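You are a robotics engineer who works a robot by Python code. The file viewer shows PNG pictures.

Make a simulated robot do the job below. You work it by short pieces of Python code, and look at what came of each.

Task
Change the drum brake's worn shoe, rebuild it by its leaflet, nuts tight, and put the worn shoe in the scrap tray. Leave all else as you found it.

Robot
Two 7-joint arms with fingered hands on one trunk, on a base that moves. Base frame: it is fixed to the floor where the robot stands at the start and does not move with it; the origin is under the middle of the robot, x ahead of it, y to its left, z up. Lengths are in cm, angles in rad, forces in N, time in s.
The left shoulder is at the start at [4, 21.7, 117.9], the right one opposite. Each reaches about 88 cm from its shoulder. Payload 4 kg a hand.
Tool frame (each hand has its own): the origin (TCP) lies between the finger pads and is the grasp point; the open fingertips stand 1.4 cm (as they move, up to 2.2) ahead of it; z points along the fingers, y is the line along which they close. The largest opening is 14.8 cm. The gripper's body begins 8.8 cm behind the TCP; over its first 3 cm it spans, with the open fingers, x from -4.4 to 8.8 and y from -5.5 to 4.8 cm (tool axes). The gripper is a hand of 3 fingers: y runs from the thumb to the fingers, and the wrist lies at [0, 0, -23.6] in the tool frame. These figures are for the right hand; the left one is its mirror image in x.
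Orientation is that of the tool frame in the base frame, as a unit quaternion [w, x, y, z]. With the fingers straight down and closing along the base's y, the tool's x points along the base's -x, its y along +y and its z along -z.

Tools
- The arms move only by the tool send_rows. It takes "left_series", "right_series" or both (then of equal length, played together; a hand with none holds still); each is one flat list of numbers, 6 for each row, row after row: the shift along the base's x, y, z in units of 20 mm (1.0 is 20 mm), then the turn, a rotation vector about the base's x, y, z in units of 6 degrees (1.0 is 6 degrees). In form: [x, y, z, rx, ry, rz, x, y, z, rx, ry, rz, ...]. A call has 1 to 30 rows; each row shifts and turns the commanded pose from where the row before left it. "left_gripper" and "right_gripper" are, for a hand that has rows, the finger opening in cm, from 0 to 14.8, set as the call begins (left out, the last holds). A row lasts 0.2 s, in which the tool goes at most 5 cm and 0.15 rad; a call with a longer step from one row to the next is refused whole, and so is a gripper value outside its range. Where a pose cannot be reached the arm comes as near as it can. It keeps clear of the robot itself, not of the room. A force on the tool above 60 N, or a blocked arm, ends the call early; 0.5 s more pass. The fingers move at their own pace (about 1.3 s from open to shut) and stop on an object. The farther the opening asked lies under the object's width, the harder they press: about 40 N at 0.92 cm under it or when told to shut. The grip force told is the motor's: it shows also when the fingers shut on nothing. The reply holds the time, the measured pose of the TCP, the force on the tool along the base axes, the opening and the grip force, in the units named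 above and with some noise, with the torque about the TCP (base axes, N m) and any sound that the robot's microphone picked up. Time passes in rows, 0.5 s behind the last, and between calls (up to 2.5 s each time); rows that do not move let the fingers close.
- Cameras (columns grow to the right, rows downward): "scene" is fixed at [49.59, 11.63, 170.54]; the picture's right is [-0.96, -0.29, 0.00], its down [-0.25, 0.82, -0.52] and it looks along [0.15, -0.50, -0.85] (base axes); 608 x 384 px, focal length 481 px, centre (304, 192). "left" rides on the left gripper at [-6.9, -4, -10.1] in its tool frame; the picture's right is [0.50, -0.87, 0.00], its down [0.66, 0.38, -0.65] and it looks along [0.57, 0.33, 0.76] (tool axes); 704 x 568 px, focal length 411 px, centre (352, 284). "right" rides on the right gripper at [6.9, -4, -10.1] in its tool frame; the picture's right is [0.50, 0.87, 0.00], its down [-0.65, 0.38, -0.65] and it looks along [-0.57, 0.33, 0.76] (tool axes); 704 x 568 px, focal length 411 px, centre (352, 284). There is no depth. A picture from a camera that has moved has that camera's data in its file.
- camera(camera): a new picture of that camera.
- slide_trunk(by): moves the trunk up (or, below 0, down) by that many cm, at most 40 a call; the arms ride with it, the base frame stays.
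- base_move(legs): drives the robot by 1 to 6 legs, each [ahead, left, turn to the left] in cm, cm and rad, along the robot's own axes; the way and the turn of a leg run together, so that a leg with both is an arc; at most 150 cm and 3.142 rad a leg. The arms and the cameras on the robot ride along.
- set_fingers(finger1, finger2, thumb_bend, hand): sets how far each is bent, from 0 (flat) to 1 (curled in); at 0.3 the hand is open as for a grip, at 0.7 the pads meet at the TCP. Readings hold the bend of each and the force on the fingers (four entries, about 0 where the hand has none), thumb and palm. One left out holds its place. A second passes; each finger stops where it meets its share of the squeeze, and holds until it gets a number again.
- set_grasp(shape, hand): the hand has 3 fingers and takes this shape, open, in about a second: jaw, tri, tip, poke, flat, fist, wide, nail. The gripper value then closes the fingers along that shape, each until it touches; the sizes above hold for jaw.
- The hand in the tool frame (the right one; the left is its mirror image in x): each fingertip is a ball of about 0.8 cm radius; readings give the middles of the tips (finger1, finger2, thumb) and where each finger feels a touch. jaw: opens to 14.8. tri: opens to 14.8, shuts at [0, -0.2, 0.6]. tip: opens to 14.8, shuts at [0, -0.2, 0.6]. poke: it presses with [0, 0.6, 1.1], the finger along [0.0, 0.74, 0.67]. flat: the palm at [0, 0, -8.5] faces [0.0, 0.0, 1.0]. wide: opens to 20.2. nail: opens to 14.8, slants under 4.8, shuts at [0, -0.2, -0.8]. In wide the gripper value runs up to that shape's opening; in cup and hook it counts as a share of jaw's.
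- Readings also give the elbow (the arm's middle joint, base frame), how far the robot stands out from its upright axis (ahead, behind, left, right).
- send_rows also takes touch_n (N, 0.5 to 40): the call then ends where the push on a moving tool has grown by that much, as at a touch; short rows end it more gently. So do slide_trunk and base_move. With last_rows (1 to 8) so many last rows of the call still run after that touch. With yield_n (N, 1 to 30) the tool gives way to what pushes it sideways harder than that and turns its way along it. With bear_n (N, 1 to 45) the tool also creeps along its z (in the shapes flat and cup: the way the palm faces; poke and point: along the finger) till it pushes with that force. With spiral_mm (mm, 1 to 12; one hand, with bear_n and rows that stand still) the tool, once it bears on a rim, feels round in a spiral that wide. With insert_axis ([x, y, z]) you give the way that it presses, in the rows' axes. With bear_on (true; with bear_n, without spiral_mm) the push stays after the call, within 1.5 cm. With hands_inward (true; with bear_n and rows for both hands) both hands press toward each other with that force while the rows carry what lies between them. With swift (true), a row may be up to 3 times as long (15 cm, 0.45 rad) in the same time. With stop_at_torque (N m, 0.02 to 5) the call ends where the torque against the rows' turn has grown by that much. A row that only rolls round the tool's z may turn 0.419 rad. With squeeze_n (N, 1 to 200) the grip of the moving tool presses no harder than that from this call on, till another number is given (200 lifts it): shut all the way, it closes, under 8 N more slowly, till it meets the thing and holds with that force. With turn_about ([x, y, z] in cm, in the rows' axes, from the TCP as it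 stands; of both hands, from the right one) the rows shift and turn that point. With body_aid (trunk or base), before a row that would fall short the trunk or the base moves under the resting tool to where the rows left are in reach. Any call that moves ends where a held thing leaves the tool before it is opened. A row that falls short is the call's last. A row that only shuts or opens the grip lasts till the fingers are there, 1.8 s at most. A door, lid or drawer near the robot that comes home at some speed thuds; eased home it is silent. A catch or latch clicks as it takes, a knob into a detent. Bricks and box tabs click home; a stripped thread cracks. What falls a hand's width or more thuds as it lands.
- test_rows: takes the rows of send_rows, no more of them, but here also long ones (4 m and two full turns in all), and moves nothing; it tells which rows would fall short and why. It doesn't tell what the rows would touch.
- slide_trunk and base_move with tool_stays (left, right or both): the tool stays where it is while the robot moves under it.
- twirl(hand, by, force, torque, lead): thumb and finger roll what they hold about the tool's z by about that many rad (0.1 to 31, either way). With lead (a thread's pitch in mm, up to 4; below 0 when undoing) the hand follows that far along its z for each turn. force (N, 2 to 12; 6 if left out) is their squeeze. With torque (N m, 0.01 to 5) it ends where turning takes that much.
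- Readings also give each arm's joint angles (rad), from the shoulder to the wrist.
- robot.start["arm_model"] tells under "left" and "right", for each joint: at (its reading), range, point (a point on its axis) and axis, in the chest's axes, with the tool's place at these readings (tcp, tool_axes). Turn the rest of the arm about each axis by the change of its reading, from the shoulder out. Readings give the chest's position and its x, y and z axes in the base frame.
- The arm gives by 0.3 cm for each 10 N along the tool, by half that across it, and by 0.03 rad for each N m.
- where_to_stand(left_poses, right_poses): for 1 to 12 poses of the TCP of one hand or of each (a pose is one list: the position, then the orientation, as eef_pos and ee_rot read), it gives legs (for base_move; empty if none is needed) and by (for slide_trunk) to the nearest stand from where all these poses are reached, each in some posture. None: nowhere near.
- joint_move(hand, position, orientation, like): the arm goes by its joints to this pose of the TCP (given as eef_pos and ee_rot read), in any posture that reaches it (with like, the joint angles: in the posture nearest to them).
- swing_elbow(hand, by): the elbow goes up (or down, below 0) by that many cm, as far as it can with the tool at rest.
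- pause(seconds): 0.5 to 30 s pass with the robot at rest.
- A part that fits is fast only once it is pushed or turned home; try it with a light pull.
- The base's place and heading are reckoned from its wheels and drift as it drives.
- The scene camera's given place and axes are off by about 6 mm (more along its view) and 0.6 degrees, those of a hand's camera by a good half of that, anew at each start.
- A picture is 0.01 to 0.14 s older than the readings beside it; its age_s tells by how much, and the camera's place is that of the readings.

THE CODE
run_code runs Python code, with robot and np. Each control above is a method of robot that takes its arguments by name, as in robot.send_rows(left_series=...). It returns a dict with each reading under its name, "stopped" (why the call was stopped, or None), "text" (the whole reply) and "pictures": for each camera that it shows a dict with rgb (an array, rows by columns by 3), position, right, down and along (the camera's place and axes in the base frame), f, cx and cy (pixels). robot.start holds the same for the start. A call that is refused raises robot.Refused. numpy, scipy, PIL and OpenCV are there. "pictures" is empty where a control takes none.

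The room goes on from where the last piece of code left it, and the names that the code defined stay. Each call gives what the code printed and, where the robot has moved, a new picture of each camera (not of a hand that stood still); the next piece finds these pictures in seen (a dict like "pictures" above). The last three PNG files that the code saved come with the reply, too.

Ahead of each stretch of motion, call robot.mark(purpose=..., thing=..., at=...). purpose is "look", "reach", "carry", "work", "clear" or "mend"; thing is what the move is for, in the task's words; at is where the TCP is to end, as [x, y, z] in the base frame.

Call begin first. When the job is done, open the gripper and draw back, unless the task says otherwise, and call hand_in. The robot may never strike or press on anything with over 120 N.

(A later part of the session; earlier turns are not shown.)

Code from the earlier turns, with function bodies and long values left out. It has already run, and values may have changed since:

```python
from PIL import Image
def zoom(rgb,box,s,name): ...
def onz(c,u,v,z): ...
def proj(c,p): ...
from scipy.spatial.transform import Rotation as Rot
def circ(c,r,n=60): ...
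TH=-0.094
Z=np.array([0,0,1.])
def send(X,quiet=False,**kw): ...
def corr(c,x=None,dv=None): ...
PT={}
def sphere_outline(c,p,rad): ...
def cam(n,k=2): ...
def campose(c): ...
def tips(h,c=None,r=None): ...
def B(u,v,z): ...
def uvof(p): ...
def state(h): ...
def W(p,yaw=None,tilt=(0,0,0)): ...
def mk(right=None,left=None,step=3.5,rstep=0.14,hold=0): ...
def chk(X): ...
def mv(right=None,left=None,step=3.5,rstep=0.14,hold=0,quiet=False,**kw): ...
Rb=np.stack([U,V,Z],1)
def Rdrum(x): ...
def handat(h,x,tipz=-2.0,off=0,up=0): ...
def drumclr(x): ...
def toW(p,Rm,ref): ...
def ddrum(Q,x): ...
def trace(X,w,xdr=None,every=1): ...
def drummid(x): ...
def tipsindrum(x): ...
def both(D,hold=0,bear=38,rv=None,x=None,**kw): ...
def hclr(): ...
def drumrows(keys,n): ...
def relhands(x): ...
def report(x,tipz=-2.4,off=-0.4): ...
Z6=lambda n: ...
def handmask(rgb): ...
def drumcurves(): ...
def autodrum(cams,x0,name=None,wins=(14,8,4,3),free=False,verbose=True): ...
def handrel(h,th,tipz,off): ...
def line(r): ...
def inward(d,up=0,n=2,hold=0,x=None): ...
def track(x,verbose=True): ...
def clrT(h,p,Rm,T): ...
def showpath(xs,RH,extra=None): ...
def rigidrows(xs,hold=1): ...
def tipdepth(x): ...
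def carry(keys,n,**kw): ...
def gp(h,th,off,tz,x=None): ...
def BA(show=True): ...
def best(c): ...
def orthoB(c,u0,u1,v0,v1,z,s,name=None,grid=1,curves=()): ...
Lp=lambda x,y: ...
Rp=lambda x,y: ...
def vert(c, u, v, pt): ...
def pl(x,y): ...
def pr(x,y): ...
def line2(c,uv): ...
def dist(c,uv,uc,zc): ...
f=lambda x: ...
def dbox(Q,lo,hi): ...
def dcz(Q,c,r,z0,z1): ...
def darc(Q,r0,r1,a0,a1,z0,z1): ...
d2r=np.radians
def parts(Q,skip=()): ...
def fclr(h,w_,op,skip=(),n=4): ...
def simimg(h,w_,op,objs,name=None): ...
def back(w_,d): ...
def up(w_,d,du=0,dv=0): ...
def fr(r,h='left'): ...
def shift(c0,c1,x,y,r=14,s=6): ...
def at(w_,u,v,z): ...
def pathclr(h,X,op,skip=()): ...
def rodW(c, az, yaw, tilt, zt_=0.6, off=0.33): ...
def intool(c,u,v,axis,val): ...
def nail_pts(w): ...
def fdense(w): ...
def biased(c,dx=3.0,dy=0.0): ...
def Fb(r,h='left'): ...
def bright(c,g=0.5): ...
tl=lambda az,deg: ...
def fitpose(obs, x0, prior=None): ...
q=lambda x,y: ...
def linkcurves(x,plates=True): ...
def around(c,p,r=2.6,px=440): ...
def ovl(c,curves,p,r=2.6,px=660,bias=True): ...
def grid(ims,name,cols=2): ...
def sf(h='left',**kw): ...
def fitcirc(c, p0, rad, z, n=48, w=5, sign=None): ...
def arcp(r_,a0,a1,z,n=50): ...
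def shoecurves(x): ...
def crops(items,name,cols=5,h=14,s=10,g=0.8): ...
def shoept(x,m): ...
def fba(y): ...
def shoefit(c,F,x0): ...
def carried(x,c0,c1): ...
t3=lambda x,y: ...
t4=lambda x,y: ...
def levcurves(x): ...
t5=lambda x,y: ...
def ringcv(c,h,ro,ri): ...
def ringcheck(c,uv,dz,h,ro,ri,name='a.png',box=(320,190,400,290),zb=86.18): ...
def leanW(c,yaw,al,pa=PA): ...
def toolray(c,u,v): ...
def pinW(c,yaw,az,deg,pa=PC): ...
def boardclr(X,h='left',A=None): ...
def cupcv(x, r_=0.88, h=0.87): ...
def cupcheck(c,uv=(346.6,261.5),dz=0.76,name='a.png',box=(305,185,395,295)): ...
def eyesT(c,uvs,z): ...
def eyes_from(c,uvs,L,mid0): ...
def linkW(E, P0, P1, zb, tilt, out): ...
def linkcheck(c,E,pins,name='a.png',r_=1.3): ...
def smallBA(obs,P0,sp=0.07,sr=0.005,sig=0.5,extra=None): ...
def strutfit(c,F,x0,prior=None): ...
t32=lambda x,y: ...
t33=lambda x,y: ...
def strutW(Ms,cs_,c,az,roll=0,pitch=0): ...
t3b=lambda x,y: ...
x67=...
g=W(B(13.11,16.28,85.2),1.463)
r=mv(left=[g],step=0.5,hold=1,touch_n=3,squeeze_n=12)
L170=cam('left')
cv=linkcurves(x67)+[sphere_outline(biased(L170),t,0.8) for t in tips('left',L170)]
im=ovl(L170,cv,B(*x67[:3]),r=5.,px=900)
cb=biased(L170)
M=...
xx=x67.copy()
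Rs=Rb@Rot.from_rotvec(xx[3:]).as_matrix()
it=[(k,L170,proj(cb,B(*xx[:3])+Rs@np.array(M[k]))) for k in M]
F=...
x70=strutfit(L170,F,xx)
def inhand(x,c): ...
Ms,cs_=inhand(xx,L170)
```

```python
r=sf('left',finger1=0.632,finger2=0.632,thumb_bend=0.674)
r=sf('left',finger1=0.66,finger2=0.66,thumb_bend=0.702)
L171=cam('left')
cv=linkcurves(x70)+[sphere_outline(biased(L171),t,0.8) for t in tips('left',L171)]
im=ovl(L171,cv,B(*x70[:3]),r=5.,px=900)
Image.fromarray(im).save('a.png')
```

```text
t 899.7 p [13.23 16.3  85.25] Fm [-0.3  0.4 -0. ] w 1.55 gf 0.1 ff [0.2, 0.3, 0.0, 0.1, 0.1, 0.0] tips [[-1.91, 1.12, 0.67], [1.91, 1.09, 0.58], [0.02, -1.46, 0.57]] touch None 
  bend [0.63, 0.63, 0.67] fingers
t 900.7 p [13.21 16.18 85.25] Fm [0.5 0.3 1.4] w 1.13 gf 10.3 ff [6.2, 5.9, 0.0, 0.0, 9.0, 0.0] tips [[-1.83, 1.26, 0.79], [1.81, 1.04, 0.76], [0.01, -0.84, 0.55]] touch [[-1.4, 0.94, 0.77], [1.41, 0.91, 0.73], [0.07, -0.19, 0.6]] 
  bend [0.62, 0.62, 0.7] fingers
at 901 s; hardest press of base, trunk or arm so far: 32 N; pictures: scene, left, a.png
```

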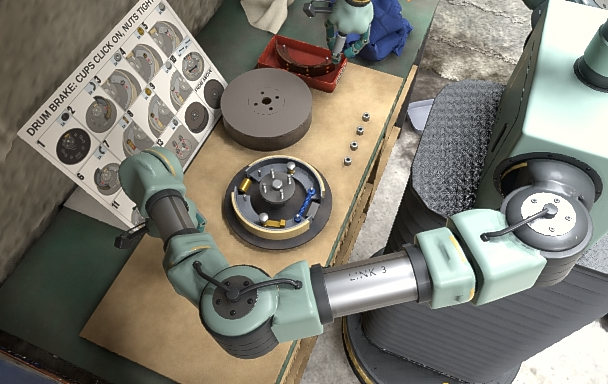

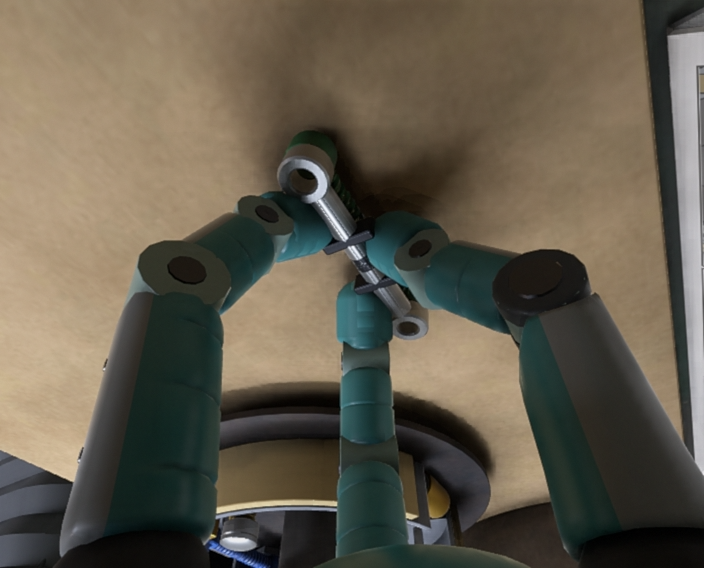

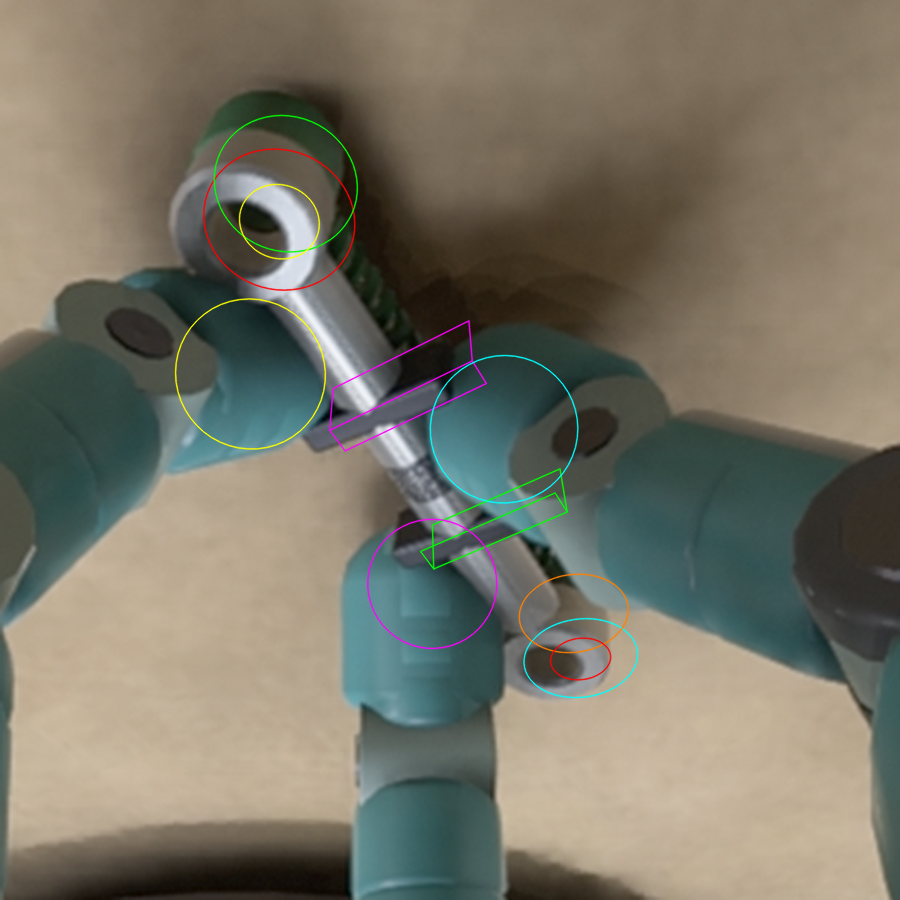

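```python
L172=cam('left')
cb=biased(L172)
xx=x70.copy();xx[0]-=0.33
Rs=Rb@Rot.from_rotvec(xx[3:]).as_matrix()
it=[(k,L172,proj(cb,B(*xx[:3])+Rs@np.array(M[k]))) for k in M]
print([(k,p.round(1)) for k,_,p in it])
crops(it,'a.png',cols=5,h=16,s=8)
zoom(bright(L172,0.7)['rgb'],(260,120,460,350),5,'b.png')
```

```text
[('eL', array([304.7, 180.7])), ('eR', array([410.8, 329.6])), ('aLi', array([329. , 257.2])), ('aLo', array([376.6, 234.5])), ('bLi', array([324.9, 238.4])), ('bLo', array([371.1, 215.3])), ('aRi', array([359.8, 297.2])), ('aRo', array([404.9, 277.9])), ('bRi', array([355.4, 278.8])), ('bRo', array([399.2, 259.3]))]
at 901 s; hardest press of base, trunk or arm so far: 32 N; pictures: a.png, b.png
```

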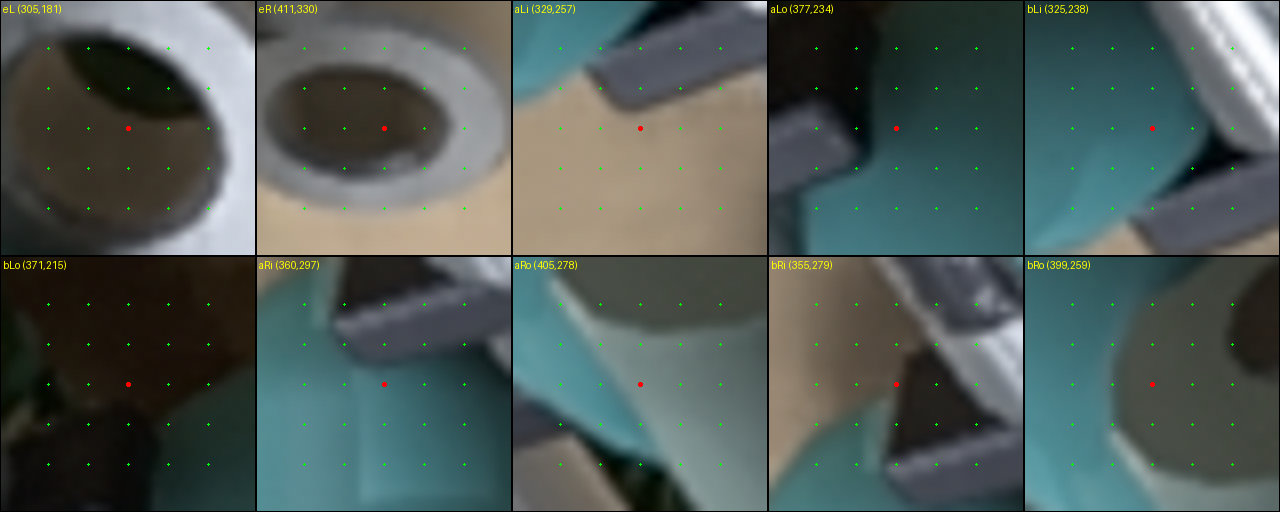

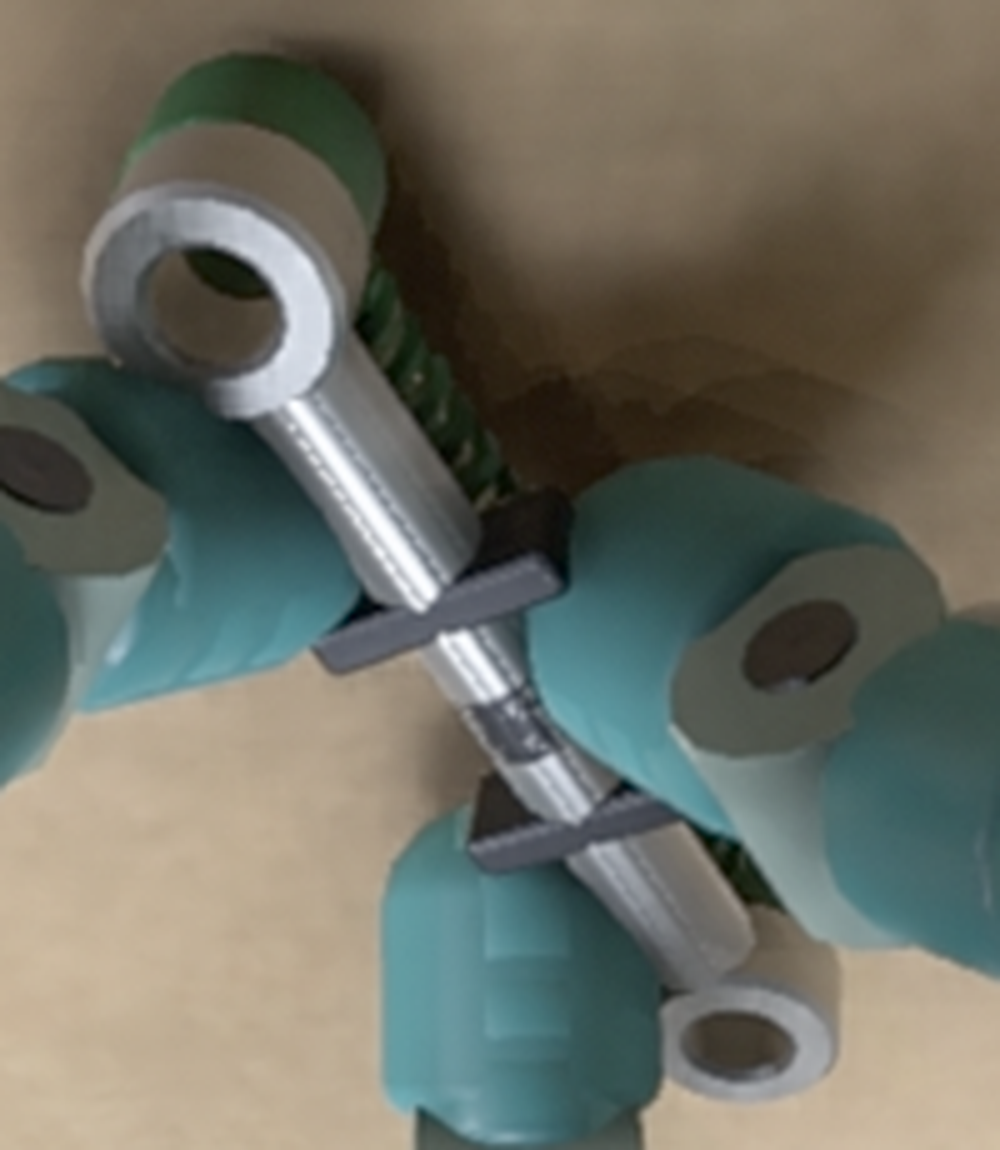

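```python
F=dict(eL=(303.2,182.0),eR=(407.8,329.3),aLi=(326.8,255.2),aLo=(373.8,238.0),bLo=(373.5,217.8),aRi=(357.5,295.0),bRi=(357,274.5))
x72=strutfit(L172,F,xx)
Ms,cs_=inhand(x72,L172);print(Ms.round(3),cs_.round(2),uvof(campose(L172)[0]))
cv=linkcurves(x72)
im=ovl(L172,cv,B(*x72[:3]),r=4.5,px=900)
Image.fromarray(im).save('a.png')
```

```text
strut [12.95 16.25 84.64] [  0.3 -10.1  -1.1] [-0.3 -0.  -0.1  0.4  0.8 -0.5  0.8  0.7 -0.9 -0.2  0.3 -0.7 -0.6  0.4]
[[ 0.01 -1.    0.  ]
 [-0.98 -0.01  0.18]
 [-0.18 -0.   -0.98]] [-0.02  0.14  0.56] [13.09 16.22 85.2 ]
at 901 s; hardest press of base, trunk or arm so far: 32 N; pictures: a.png
```

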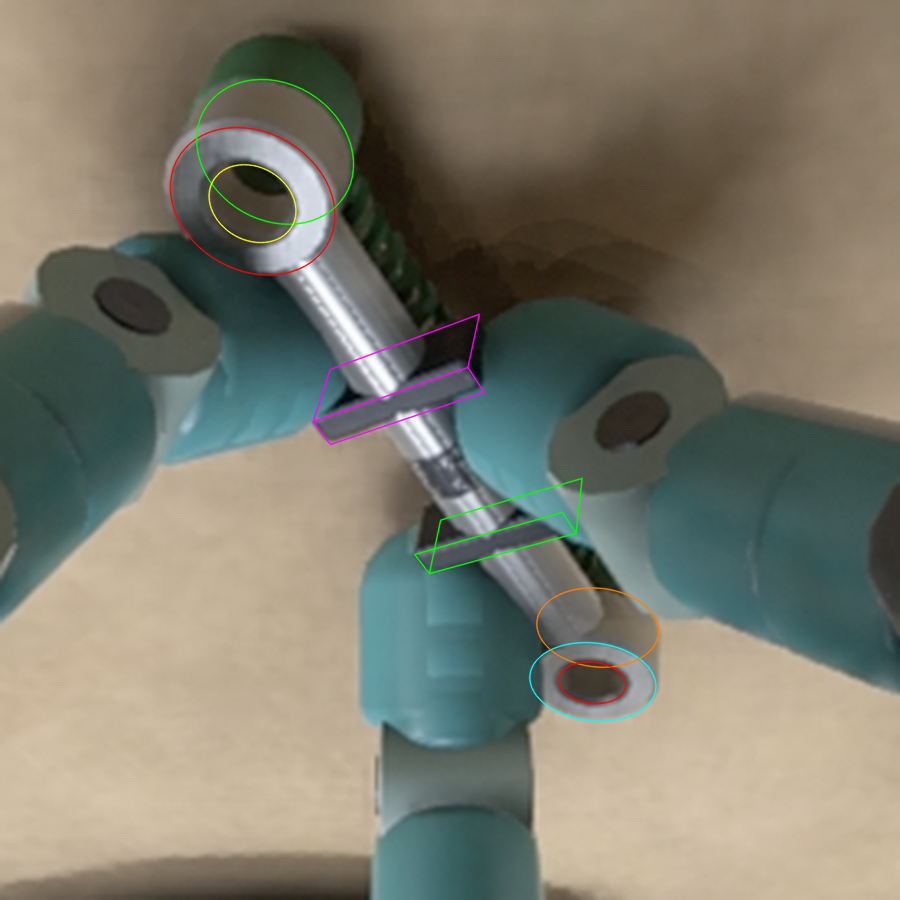

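```python
PL,PR=B(5.86,3.29,87.9),B(5.7,-3.42,87.9);cP=(PL+PR)/2;azP=np.arctan2(*(PL-PR)[[1,0]])-np.pi/2
print(azP-TH)
for roll in (0,-3,-6,-10):
  for z in (89.5,88.3,87.5,86.9,86.4):
    c_=cP.copy();c_[2]=z
    w=strutW(Ms,cs_,c_,azP,d2r(roll));print(roll,z,uvof(w[:3]).round(2),w[3:].round(3),fclr('left',w,1.3))
```

```text
-0.023840489693106454
0 89.5 [ 6.02 -0.09 90.03] [1.46 0.02 0.18 0.  ] [('flange', 0.74), ('rimL', 1.38), ('pins', 1.55), ('rimR', 1.66)]
0 88.3 [ 6.02 -0.09 88.83] [1.46 0.02 0.18 0.  ] [('flange', 0.7), ('pins', 0.85), ('wcyl', 0.96), ('rimL', 0.99)]
0 87.5 [ 6.02 -0.09 88.03] [1.46 0.02 0.18 0.  ] [('wcyl', 0.16), ('pins', 0.47), ('webL', 0.69), ('flange', 0.7)]
0 86.9 [ 6.02 -0.09 87.43] [1.46 0.02 0.18 0.  ] [('wcyl', -0.44), ('webL', 0.1), ('webR', 0.12), ('pins', 0.22)]
0 86.4 [ 6.02 -0.09 86.93] [1.46 0.02 0.18 0.  ] [('wcyl', -0.94), ('webL', -0.38), ('webR', -0.34), ('pins', 0.08)]
-3 89.5 [ 5.99 -0.09 90.04] [1.46 0.01 0.12 0.  ] [('flange', 0.72), ('rimL', 1.43), ('pins', 1.53), ('studs', 1.56)]
-3 88.3 [ 5.99 -0.09 88.84] [1.46 0.01 0.12 0.  ] [('flange', 0.64), ('pins', 0.84), ('rimL', 1.02), ('wcyl', 1.05)]
-3 87.5 [ 5.99 -0.09 88.04] [1.46 0.01 0.12 0.  ] [('wcyl', 0.25), ('pins', 0.47), ('flange', 0.65), ('webL', 0.66)]
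-3 86.9 [ 5.99 -0.09 87.44] [1.46 0.01 0.12 0.  ] [('wcyl', -0.35), ('webL', 0.07), ('webR', 0.09), ('pins', 0.24)]
-3 86.4 [ 5.99 -0.09 86.94] [1.46 0.01 0.12 0.  ] [('wcyl', -0.85), ('webL', -0.41), ('webR', -0.37), ('pins', 0.13)]
-6 89.5 [ 5.96 -0.09 90.05] [1.46 0.01 0.07 0.  ] [('flange', 0.68), ('studs', 1.42), ('rimL', 1.47), ('pins', 1.51)]
-6 88.3 [ 5.96 -0.09 88.85] [1.46 0.01 0.07 0.  ] [('flange', 0.58), ('pins', 0.83), ('rimL', 1.04), ('wcyl', 1.14)]
-6 87.5 [ 5.96 -0.09 88.05] [1.46 0.01 0.07 0.  ] [('wcyl', 0.34), ('pins', 0.47), ('flange', 0.59), ('webL', 0.62)]
-6 86.9 [ 5.96 -0.09 87.45] [1.46 0.01 0.07 0.  ] [('wcyl', -0.26), ('webL', 0.03), ('webR', 0.06), ('pins', 0.26)]
-6 86.4 [ 5.96 -0.09 86.95] [1.46 0.01 0.07 0.  ] [('wcyl', -0.76), ('webL', -0.44), ('webR', -0.39), ('pins', 0.17)]
-10 89.5 [ 5.92 -0.08 90.06] [ 1.46 -0.    0.    0.  ] [('flange', 0.64), ('studs', 1.23), ('pins', 1.47), ('rimL', 1.54)]
-10 88.3 [ 5.92 -0.08 88.86] [ 1.46 -0.    0.    0.  ] [('flange', 0.5), ('pins', 0.81), ('rimL', 1.07), ('studs', 1.21)]
-10 87.5 [ 5.92 -0.08 88.06] [ 1.46 -0.    0.    0.  ] [('wcyl', 0.46), ('pins', 0.48), ('flange', 0.5), ('webL', 0.58)]
-10 86.9 [ 5.92 -0.08 87.46] [ 1.46 -0.    0.    0.  ] [('wcyl', -0.14), ('webL', -0.01), ('webR', 0.02), ('pins', 0.29)]
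-10 86.4 [ 5.92 -0.08 86.96] [ 1.46 -0.    0.    0.  ] [('wcyl', -0.64), ('webL', -0.48), ('webR', -0.43), ('pins', 0.23)]
at 901 s; hardest press of base, trunk or arm so far: 32 N; pictures: scene
```

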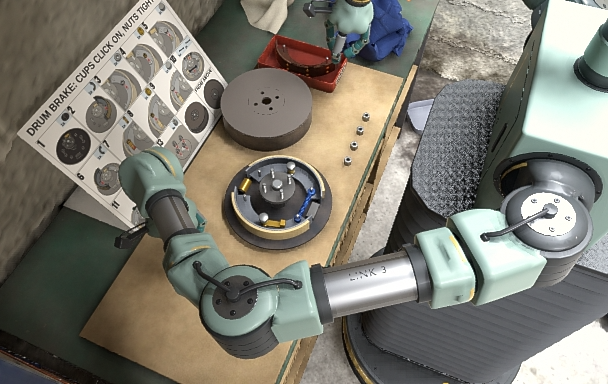

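```python
c_=cP.copy();c_[2]=89.3
wH=strutW(Ms,cs_,c_,azP,d2r(-2))
robot.mark(purpose='carry',thing='adjuster strut',at=[float(a) for a in wH[:3]])
s=state('left')
r=mv(left=[up(s,0.6),up(s,3.5,-0.3,-0.6)],step=0.7,hold=1);fr(r,'left')
L173=cam('left')
x73=carried(x72,L172,L173)
im=ovl(L173,linkcurves(x73),B(*x73[:3]),r=4.5,px=900)
Image.fromarray(im).save('a.png')
```

```text
t=902.9 stop=None
 left p=[82.65, -22.07, 88.75] yaw=1.466 z=[0.001, 0.001, -1.0] F=[0.1, 0.3, -0.6] T=[0.02, 0.0, -0.03] w=1.12 gf=10.1 ff=[6.6, 6.4, 0.0, 0.1, 9.1, 0.0]
  >> left_touch: [[-1.42, 0.99, 0.8], [1.38, 0.84, 0.77], [0.01, -0.24, 0.55]]
  >> hardest press of base, trunk or arm so far: 32 N
  >> stops so far: 1, the hardest at 89 N
t 902.9 p [12.6  15.6  88.75] Fm [ 0.1  0.3 -0.6] w 1.12 gf 10.1 ff [6.6, 6.4, 0.0, 0.1, 9.1, 0.0] tips [[-1.83, 1.26, 0.79], [1.83, 1.22, 0.85], [-0.02, -0.78, 0.68]] touch [[-1.42, 0.99, 0.8], [1.38, 0.84, 0.77], [0.01, -0.24, 0.55]]
at 903 s; hardest press of base, trunk or arm so far: 32 N; pictures: scene, left, a.png
```

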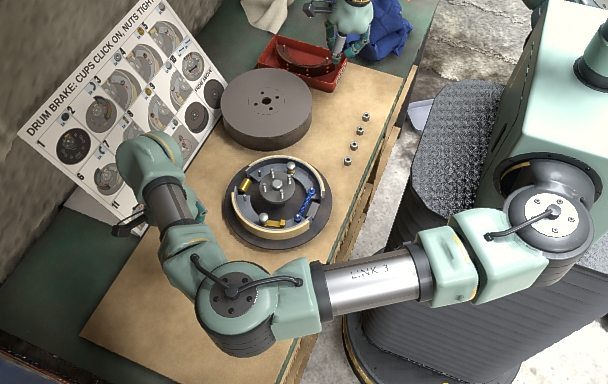

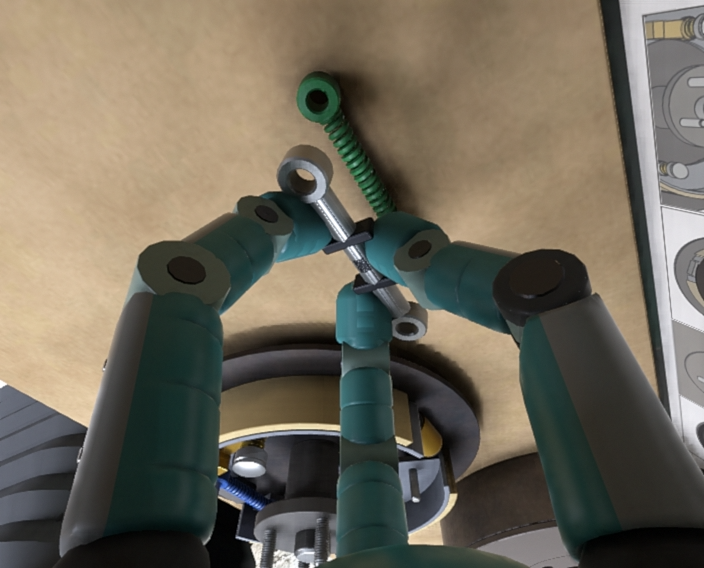

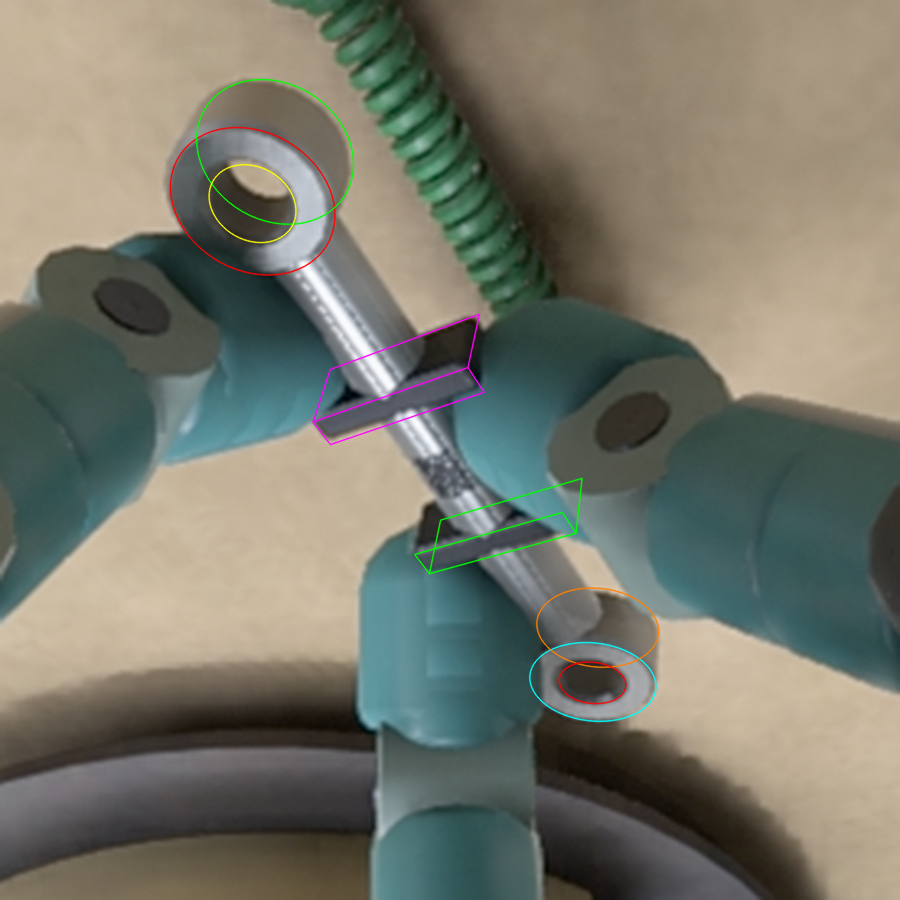

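```python
w2=up(wH,1.5)
w1=at(w2,9.5,7.5,91.6);w1[4:]*=0.5
X=mk(left=[w1,w2],step=1.8,hold=1);pathclr('left',X,1.3);print(chk(X)[:60])
r=send(X,touch_n=5) if False else send(X);fr(r,'left')
L174=cam('left')
x74=carried(x72,L172,L174);print(x74[:3],np.degrees(x74[3:]))
cv=linkcurves(x74)+[circ(P,0.29) for P in (PL,PR)]+[circ(P-Z*2,0.29) for P in (PL,PR)]
im=ovl(L174,cv,B(*x74[:3])-Z*1,r=5.5,px=1000)
Image.fromarray(im).save('a.png')
```

```text
13 rows [('flange', (1.08, 11)), ('studs', (1.62, 12)), ('rimL', (1.74, 9)), ('pins', (2.26, 10))]
every row is in reach
left fingertips at the last pose, as n
t=905.8 stop=None
 left p=[74.45, -36.96, 91.16] yaw=1.457 z=[-0.144, 0.008, -0.99] F=[0.1, 0.0, -0.8] T=[0.0, 0.03, 0.03] w=1.12 gf=11.4 ff=[6.7, 6.5, 0.0, 0.1, 9.1, 0.1]
  >> left_touch: [[-1.46, 0.94, 0.82], [1.47, 0.93, 0.78], [0.0, -0.12, 0.55]]
  >> hardest press of base, trunk or arm so far: 32 N
  >> stops so far: 1, the hardest at 89 N
t 905.8 p [ 5.84  0.01 91.16] Fm [ 0.1  0.  -0.8] w 1.12 gf 11.4 ff [6.7, 6.5, 0.0, 0.1, 9.1, 0.1] tips [[-1.83, 1.26, 0.79], [1.83, 1.22, 0.85], [-0.02, -0.78, 0.68]] touch [[-1.46, 0.94, 0.82], [1.47, 0.93, 0.78], [0.0, -0.12, 0.55]] 
[ 5.67 -0.03 90.72] [-0.38 -1.98 -1.48]
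at 906 s; hardest press of base, trunk or arm so far: 32 N; pictures: scene, left, a.png
```

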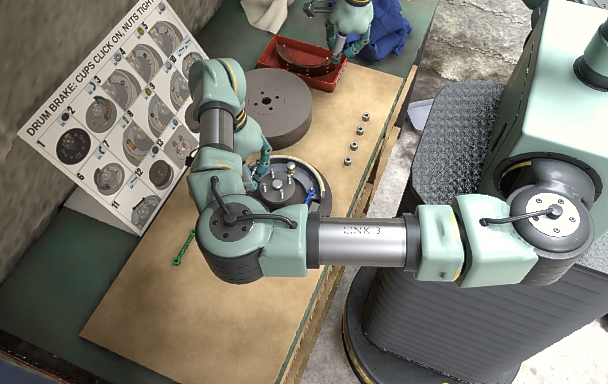

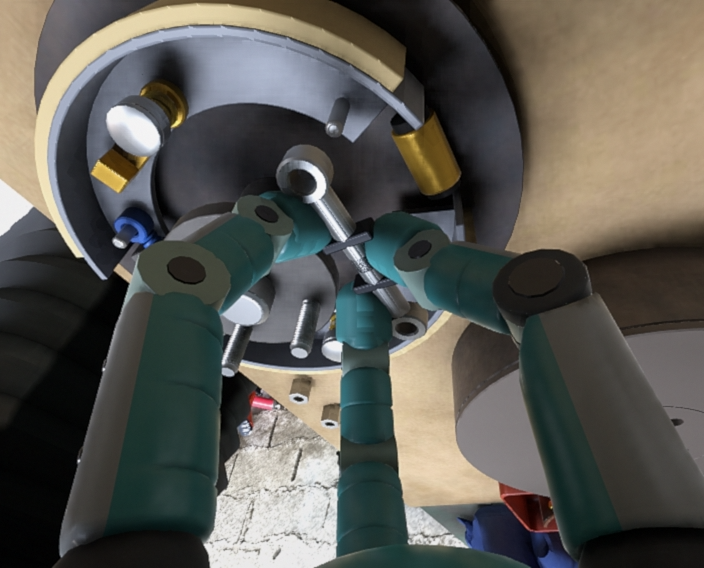

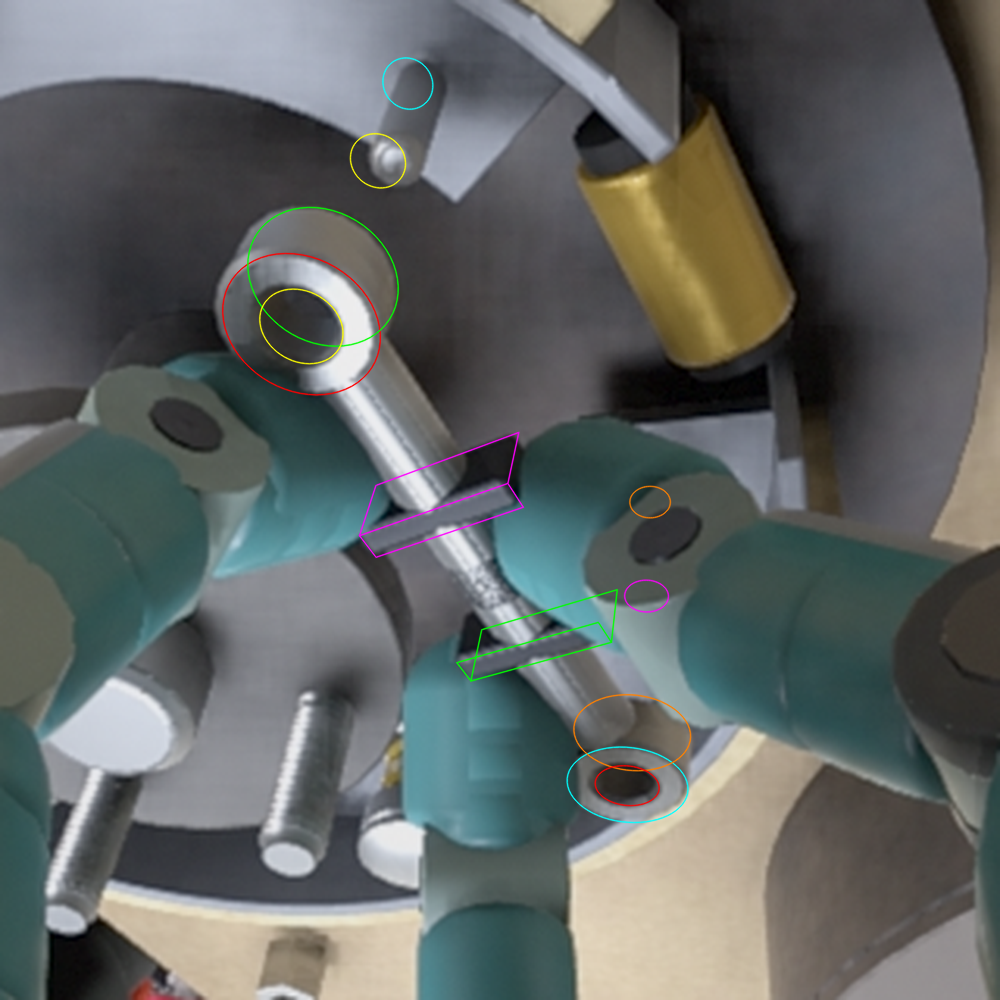

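```python
R175=cam('right')
Image.fromarray(np.asarray(R175['rgb']).astype(np.uint8)).save('b.png')
names=[n for n in globals() if len(n)==4 and n[0] in 'LR' and n[1:].isdigit() and int(n[1:])>=135]
it=[]
for n in sorted(names,key=lambda s:int(s[1:])):
    c=globals()[n]
    if not isinstance(c,dict) or 'rgb' not in c: continue
    cb=biased(c) if n[0]=='L' else corr(c)
    uv=proj(cb,PR)
    if 20<uv[0]<684 and 20<uv[1]<548 and (PR-cb['position'])@cb['along']>0: it.append((n,c,uv))
print(len(it))
crops(it,'a.png',cols=8,h=20,s=4)
```

```text
22
at 906 s; hardest press of base, trunk or arm so far: 32 N; pictures: b.png, a.png
```

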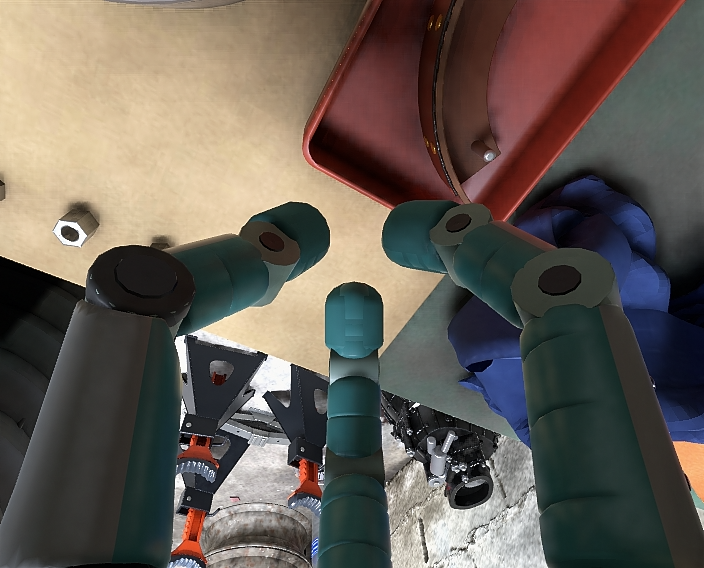

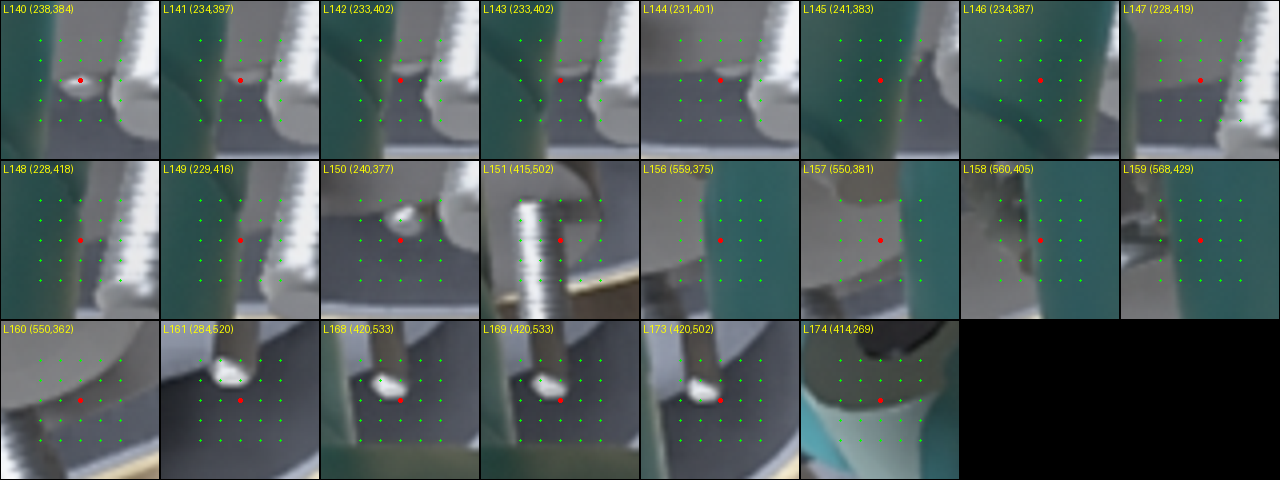

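```python
FE={'pL':(5.95,3.2,87.85),'pR':(5.7,-3.42,87.8),'cupL':(0.2,6.55,88.5),'sFL':uvof(PT['sFL']),'sFR':uvof(PT['sFR']),'sNR':uvof(PT['sNR']),'sNL':uvof(PT['sNL']),'pNL':uvof(PT['pNL'])}
it=[]
for n in ['L150','L161','L169','L173','L174']:
    c=globals()[n];cb=biased(c)
    for k,p in FE.items():
        uv=proj(cb,B(*p));it.append((n+' '+k,c,np.clip(uv,(0,0),(703,567))))
crops(it,'a.png',cols=8,h=16,s=6)
grid([np.asarray(globals()[n]['rgb']).astype(np.uint8) for n in ['L150','L161']],'b.png',2)
```

```text
at 906 s; hardest press of base, trunk or arm so far: 32 N; pictures: a.png, b.png
```

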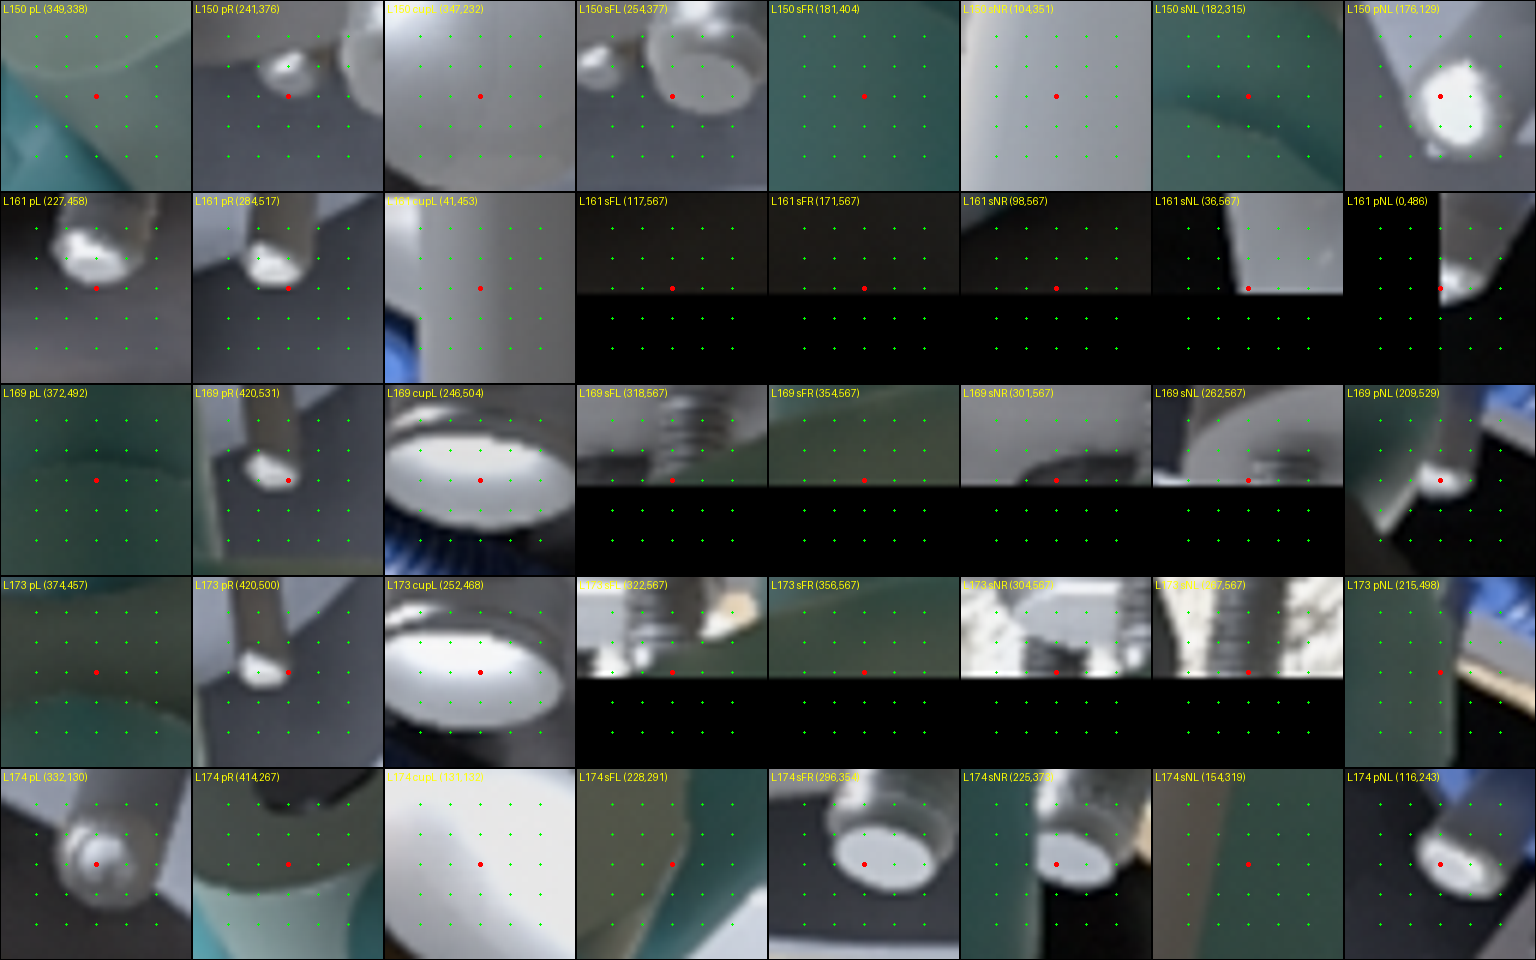

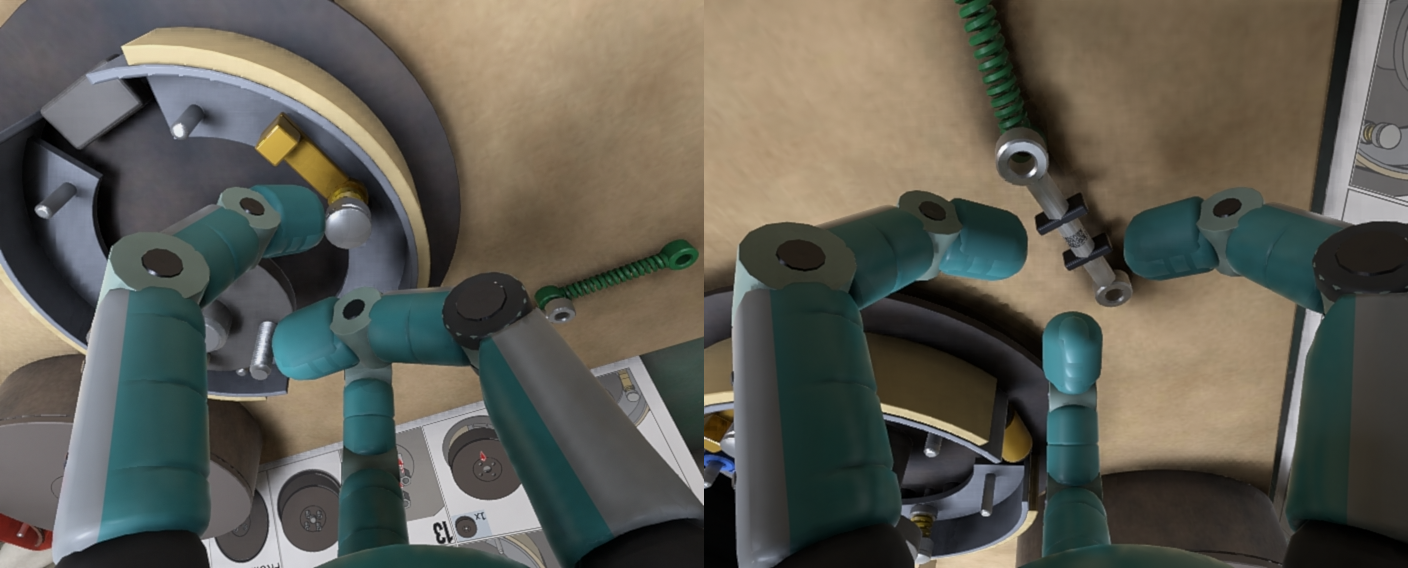

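```python
obs={'L150':{'pR':(241.3,373),'sFL':(259,375),'pNL':(178.5,131)},
'L161':{'pL':(226.5,454),'pR':(281.5,514)},
'L169':{'pR':(417.3,530),'cupL':(246.5,504.3),'pNL':(209,529)},
'L173':{'pR':(415.8,500.2),'cupL':(248.5,469.6)},
'L174':{'pL':(332.3,131.2),'sFR':(299.5,353.2),'sNR':(227,372.6),'pNL':(117,244.5)}}
P0={k:np.array(FE[k],float) for k in ['pL','pR','cupL','sFL','sFR','sNR','pNL']}
ex=lambda P:np.r_[np.ravel([(P[k]-P0[k])/0.05 for k in ('sFL','sFR','sNR')]),(P['cupL']-P0['cupL'])/0.1,(P['pL'][2]-P['pR'][2])/0.05,(P['pL'][2]-P['pNL'][2])/0.05,(P['pL'][2]-87.82)/0.1]
P=smallBA(obs,P0,extra=ex,sp=0.09,sr=0.006)
print({k:v.round(2) for k,v in P.items()});d=P['pL']-P['pR'];print(np.linalg.norm(d),np.degrees(np.arctan2(-d[0],d[1])))
cb=biased(L174);print(uvof(onz(cb,332.3,131.2,87.8)),uvof(onz(cb,343.5,103.5,85.85)))
crops([('base',L174,(343,104))],'a.png',cols=1,h=24,s=14)
```

```text
rms 0.39
{'pL': array([ 5.88,  3.16, 87.83]), 'pR': array([ 5.52, -3.45, 87.8 ]), 'cupL': array([ 0.17,  6.54, 88.56]), 'sFL': array([ 1.86,  1.75, 92.21]), 'sFR': array([ 1.84, -1.94, 92.2 ]), 'sNR': array([-1.84, -1.87, 92.23]), 'pNL': array([-5.69,  3.44, 87.88])}
6.620490443863779 -3.114400495785433
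[ 5.92  3.14 87.8 ] [ 6.06  3.21 85.85]
at 906 s; hardest press of base, trunk or arm so far: 32 N; pictures: a.png
```

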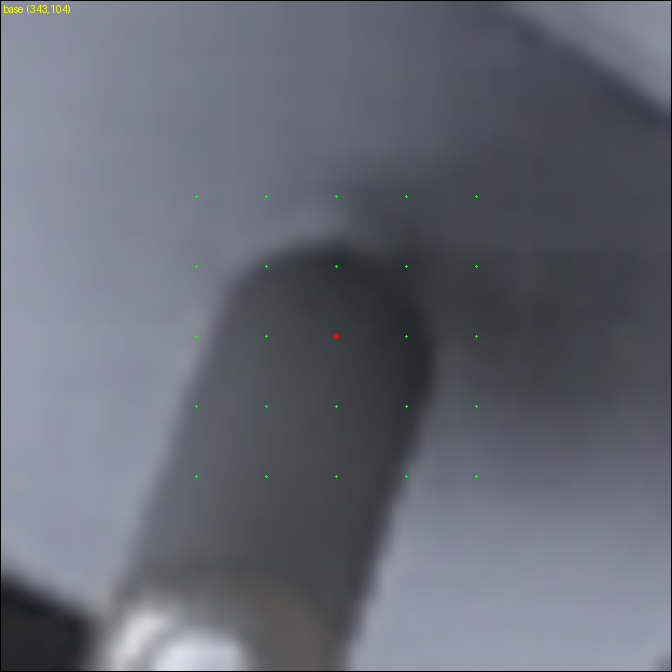

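```python
s=state('left');w=up(s,-1.85,0.12,-0.14);w[3]-=d2r(0.8)
r=mv(left=[w],step=0.6,hold=2,touch_n=3);fr(r,'left')
L176=cam('left')
x76=carried(x72,L172,L176);print(x76[:3].round(2),np.degrees(x76[3:]).round(1))
def strutview(c,x,pins,name='a.png'):
    Rs=Rb@Rot.from_rotvec(x[3:]).as_matrix();ims=[];ims2=[]
    for sy,P in zip((1,-1),pins):
        bot=B(*x[:3])+Rs@np.array([0,sy*3.37,-0.4]);print('eye bottom',uvof(bot).round(2),'pin',uvof(P).round(2))
        cv=[B(*x[:3])+circ((0,sy*3.37,z),r_)@Rs.T for r_,z in ((.37,.4),(.37,-.4))]+[circ(P,0.2),circ(np.r_[P[:2],85.85],0.29)]
        m=(bot+P-Z*0.7)/2;ims.append(ovl(c,cv,m,r=1.7,px=660));ims2.append(ovl(c,[],m,r=1.7,px=660))
    grid(ims+ims2,name,2)
PL,PR=B(5.92,3.14,87.82),B(5.6,-3.48,87.82)
strutview(L176,x76,(PL,PR))
```

```text
t=907.6 stop=None
 left p=[74.6, -37.13, 89.38] yaw=1.441 z=[-0.145, 0.014, -0.989] F=[-0.2, 0.3, -0.2] T=[0.0, 0.02, 0.0] w=1.12 gf=10.9 ff=[6.7, 6.5, 0.0, 0.0, 9.0, 0.0]
  >> left_mean force: [-0.21, -0.06, -0.54]
  >> left_touch: [[-1.45, 0.92, 0.74], [1.41, 0.9, 0.8], [0.0, -0.19, 0.57]]
  >> hardest press of base, trunk or arm so far: 32 N
  >> stops so far: 1, the hardest at 89 N
t 907.6 p [ 6.   -0.14 89.38] Fm [-0.2 -0.1 -0.5] w 1.12 gf 10.9 ff [6.7, 6.5, 0.0, 0.0, 9.0, 0.0] tips [[-1.83, 1.26, 0.79], [1.83, 1.22, 0.85], [-0.02, -0.78, 0.68]] touch [[-1.45, 0.92, 0.74], [1.41, 0.9, 0.8], [0.0, -0.19, 0.57]] 
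[ 5.72 -0.18 89.01] [-0.3 -1.8 -2.4]
eye bottom [ 5.88  3.18 88.6 ] pin [ 5.92  3.14 87.82]
eye bottom [ 5.59 -3.55 88.63] pin [ 5.6  -3.48 87.82]
at 908 s; hardest press of base, trunk or arm so far: 32 N; pictures: scene, left, a.png
```

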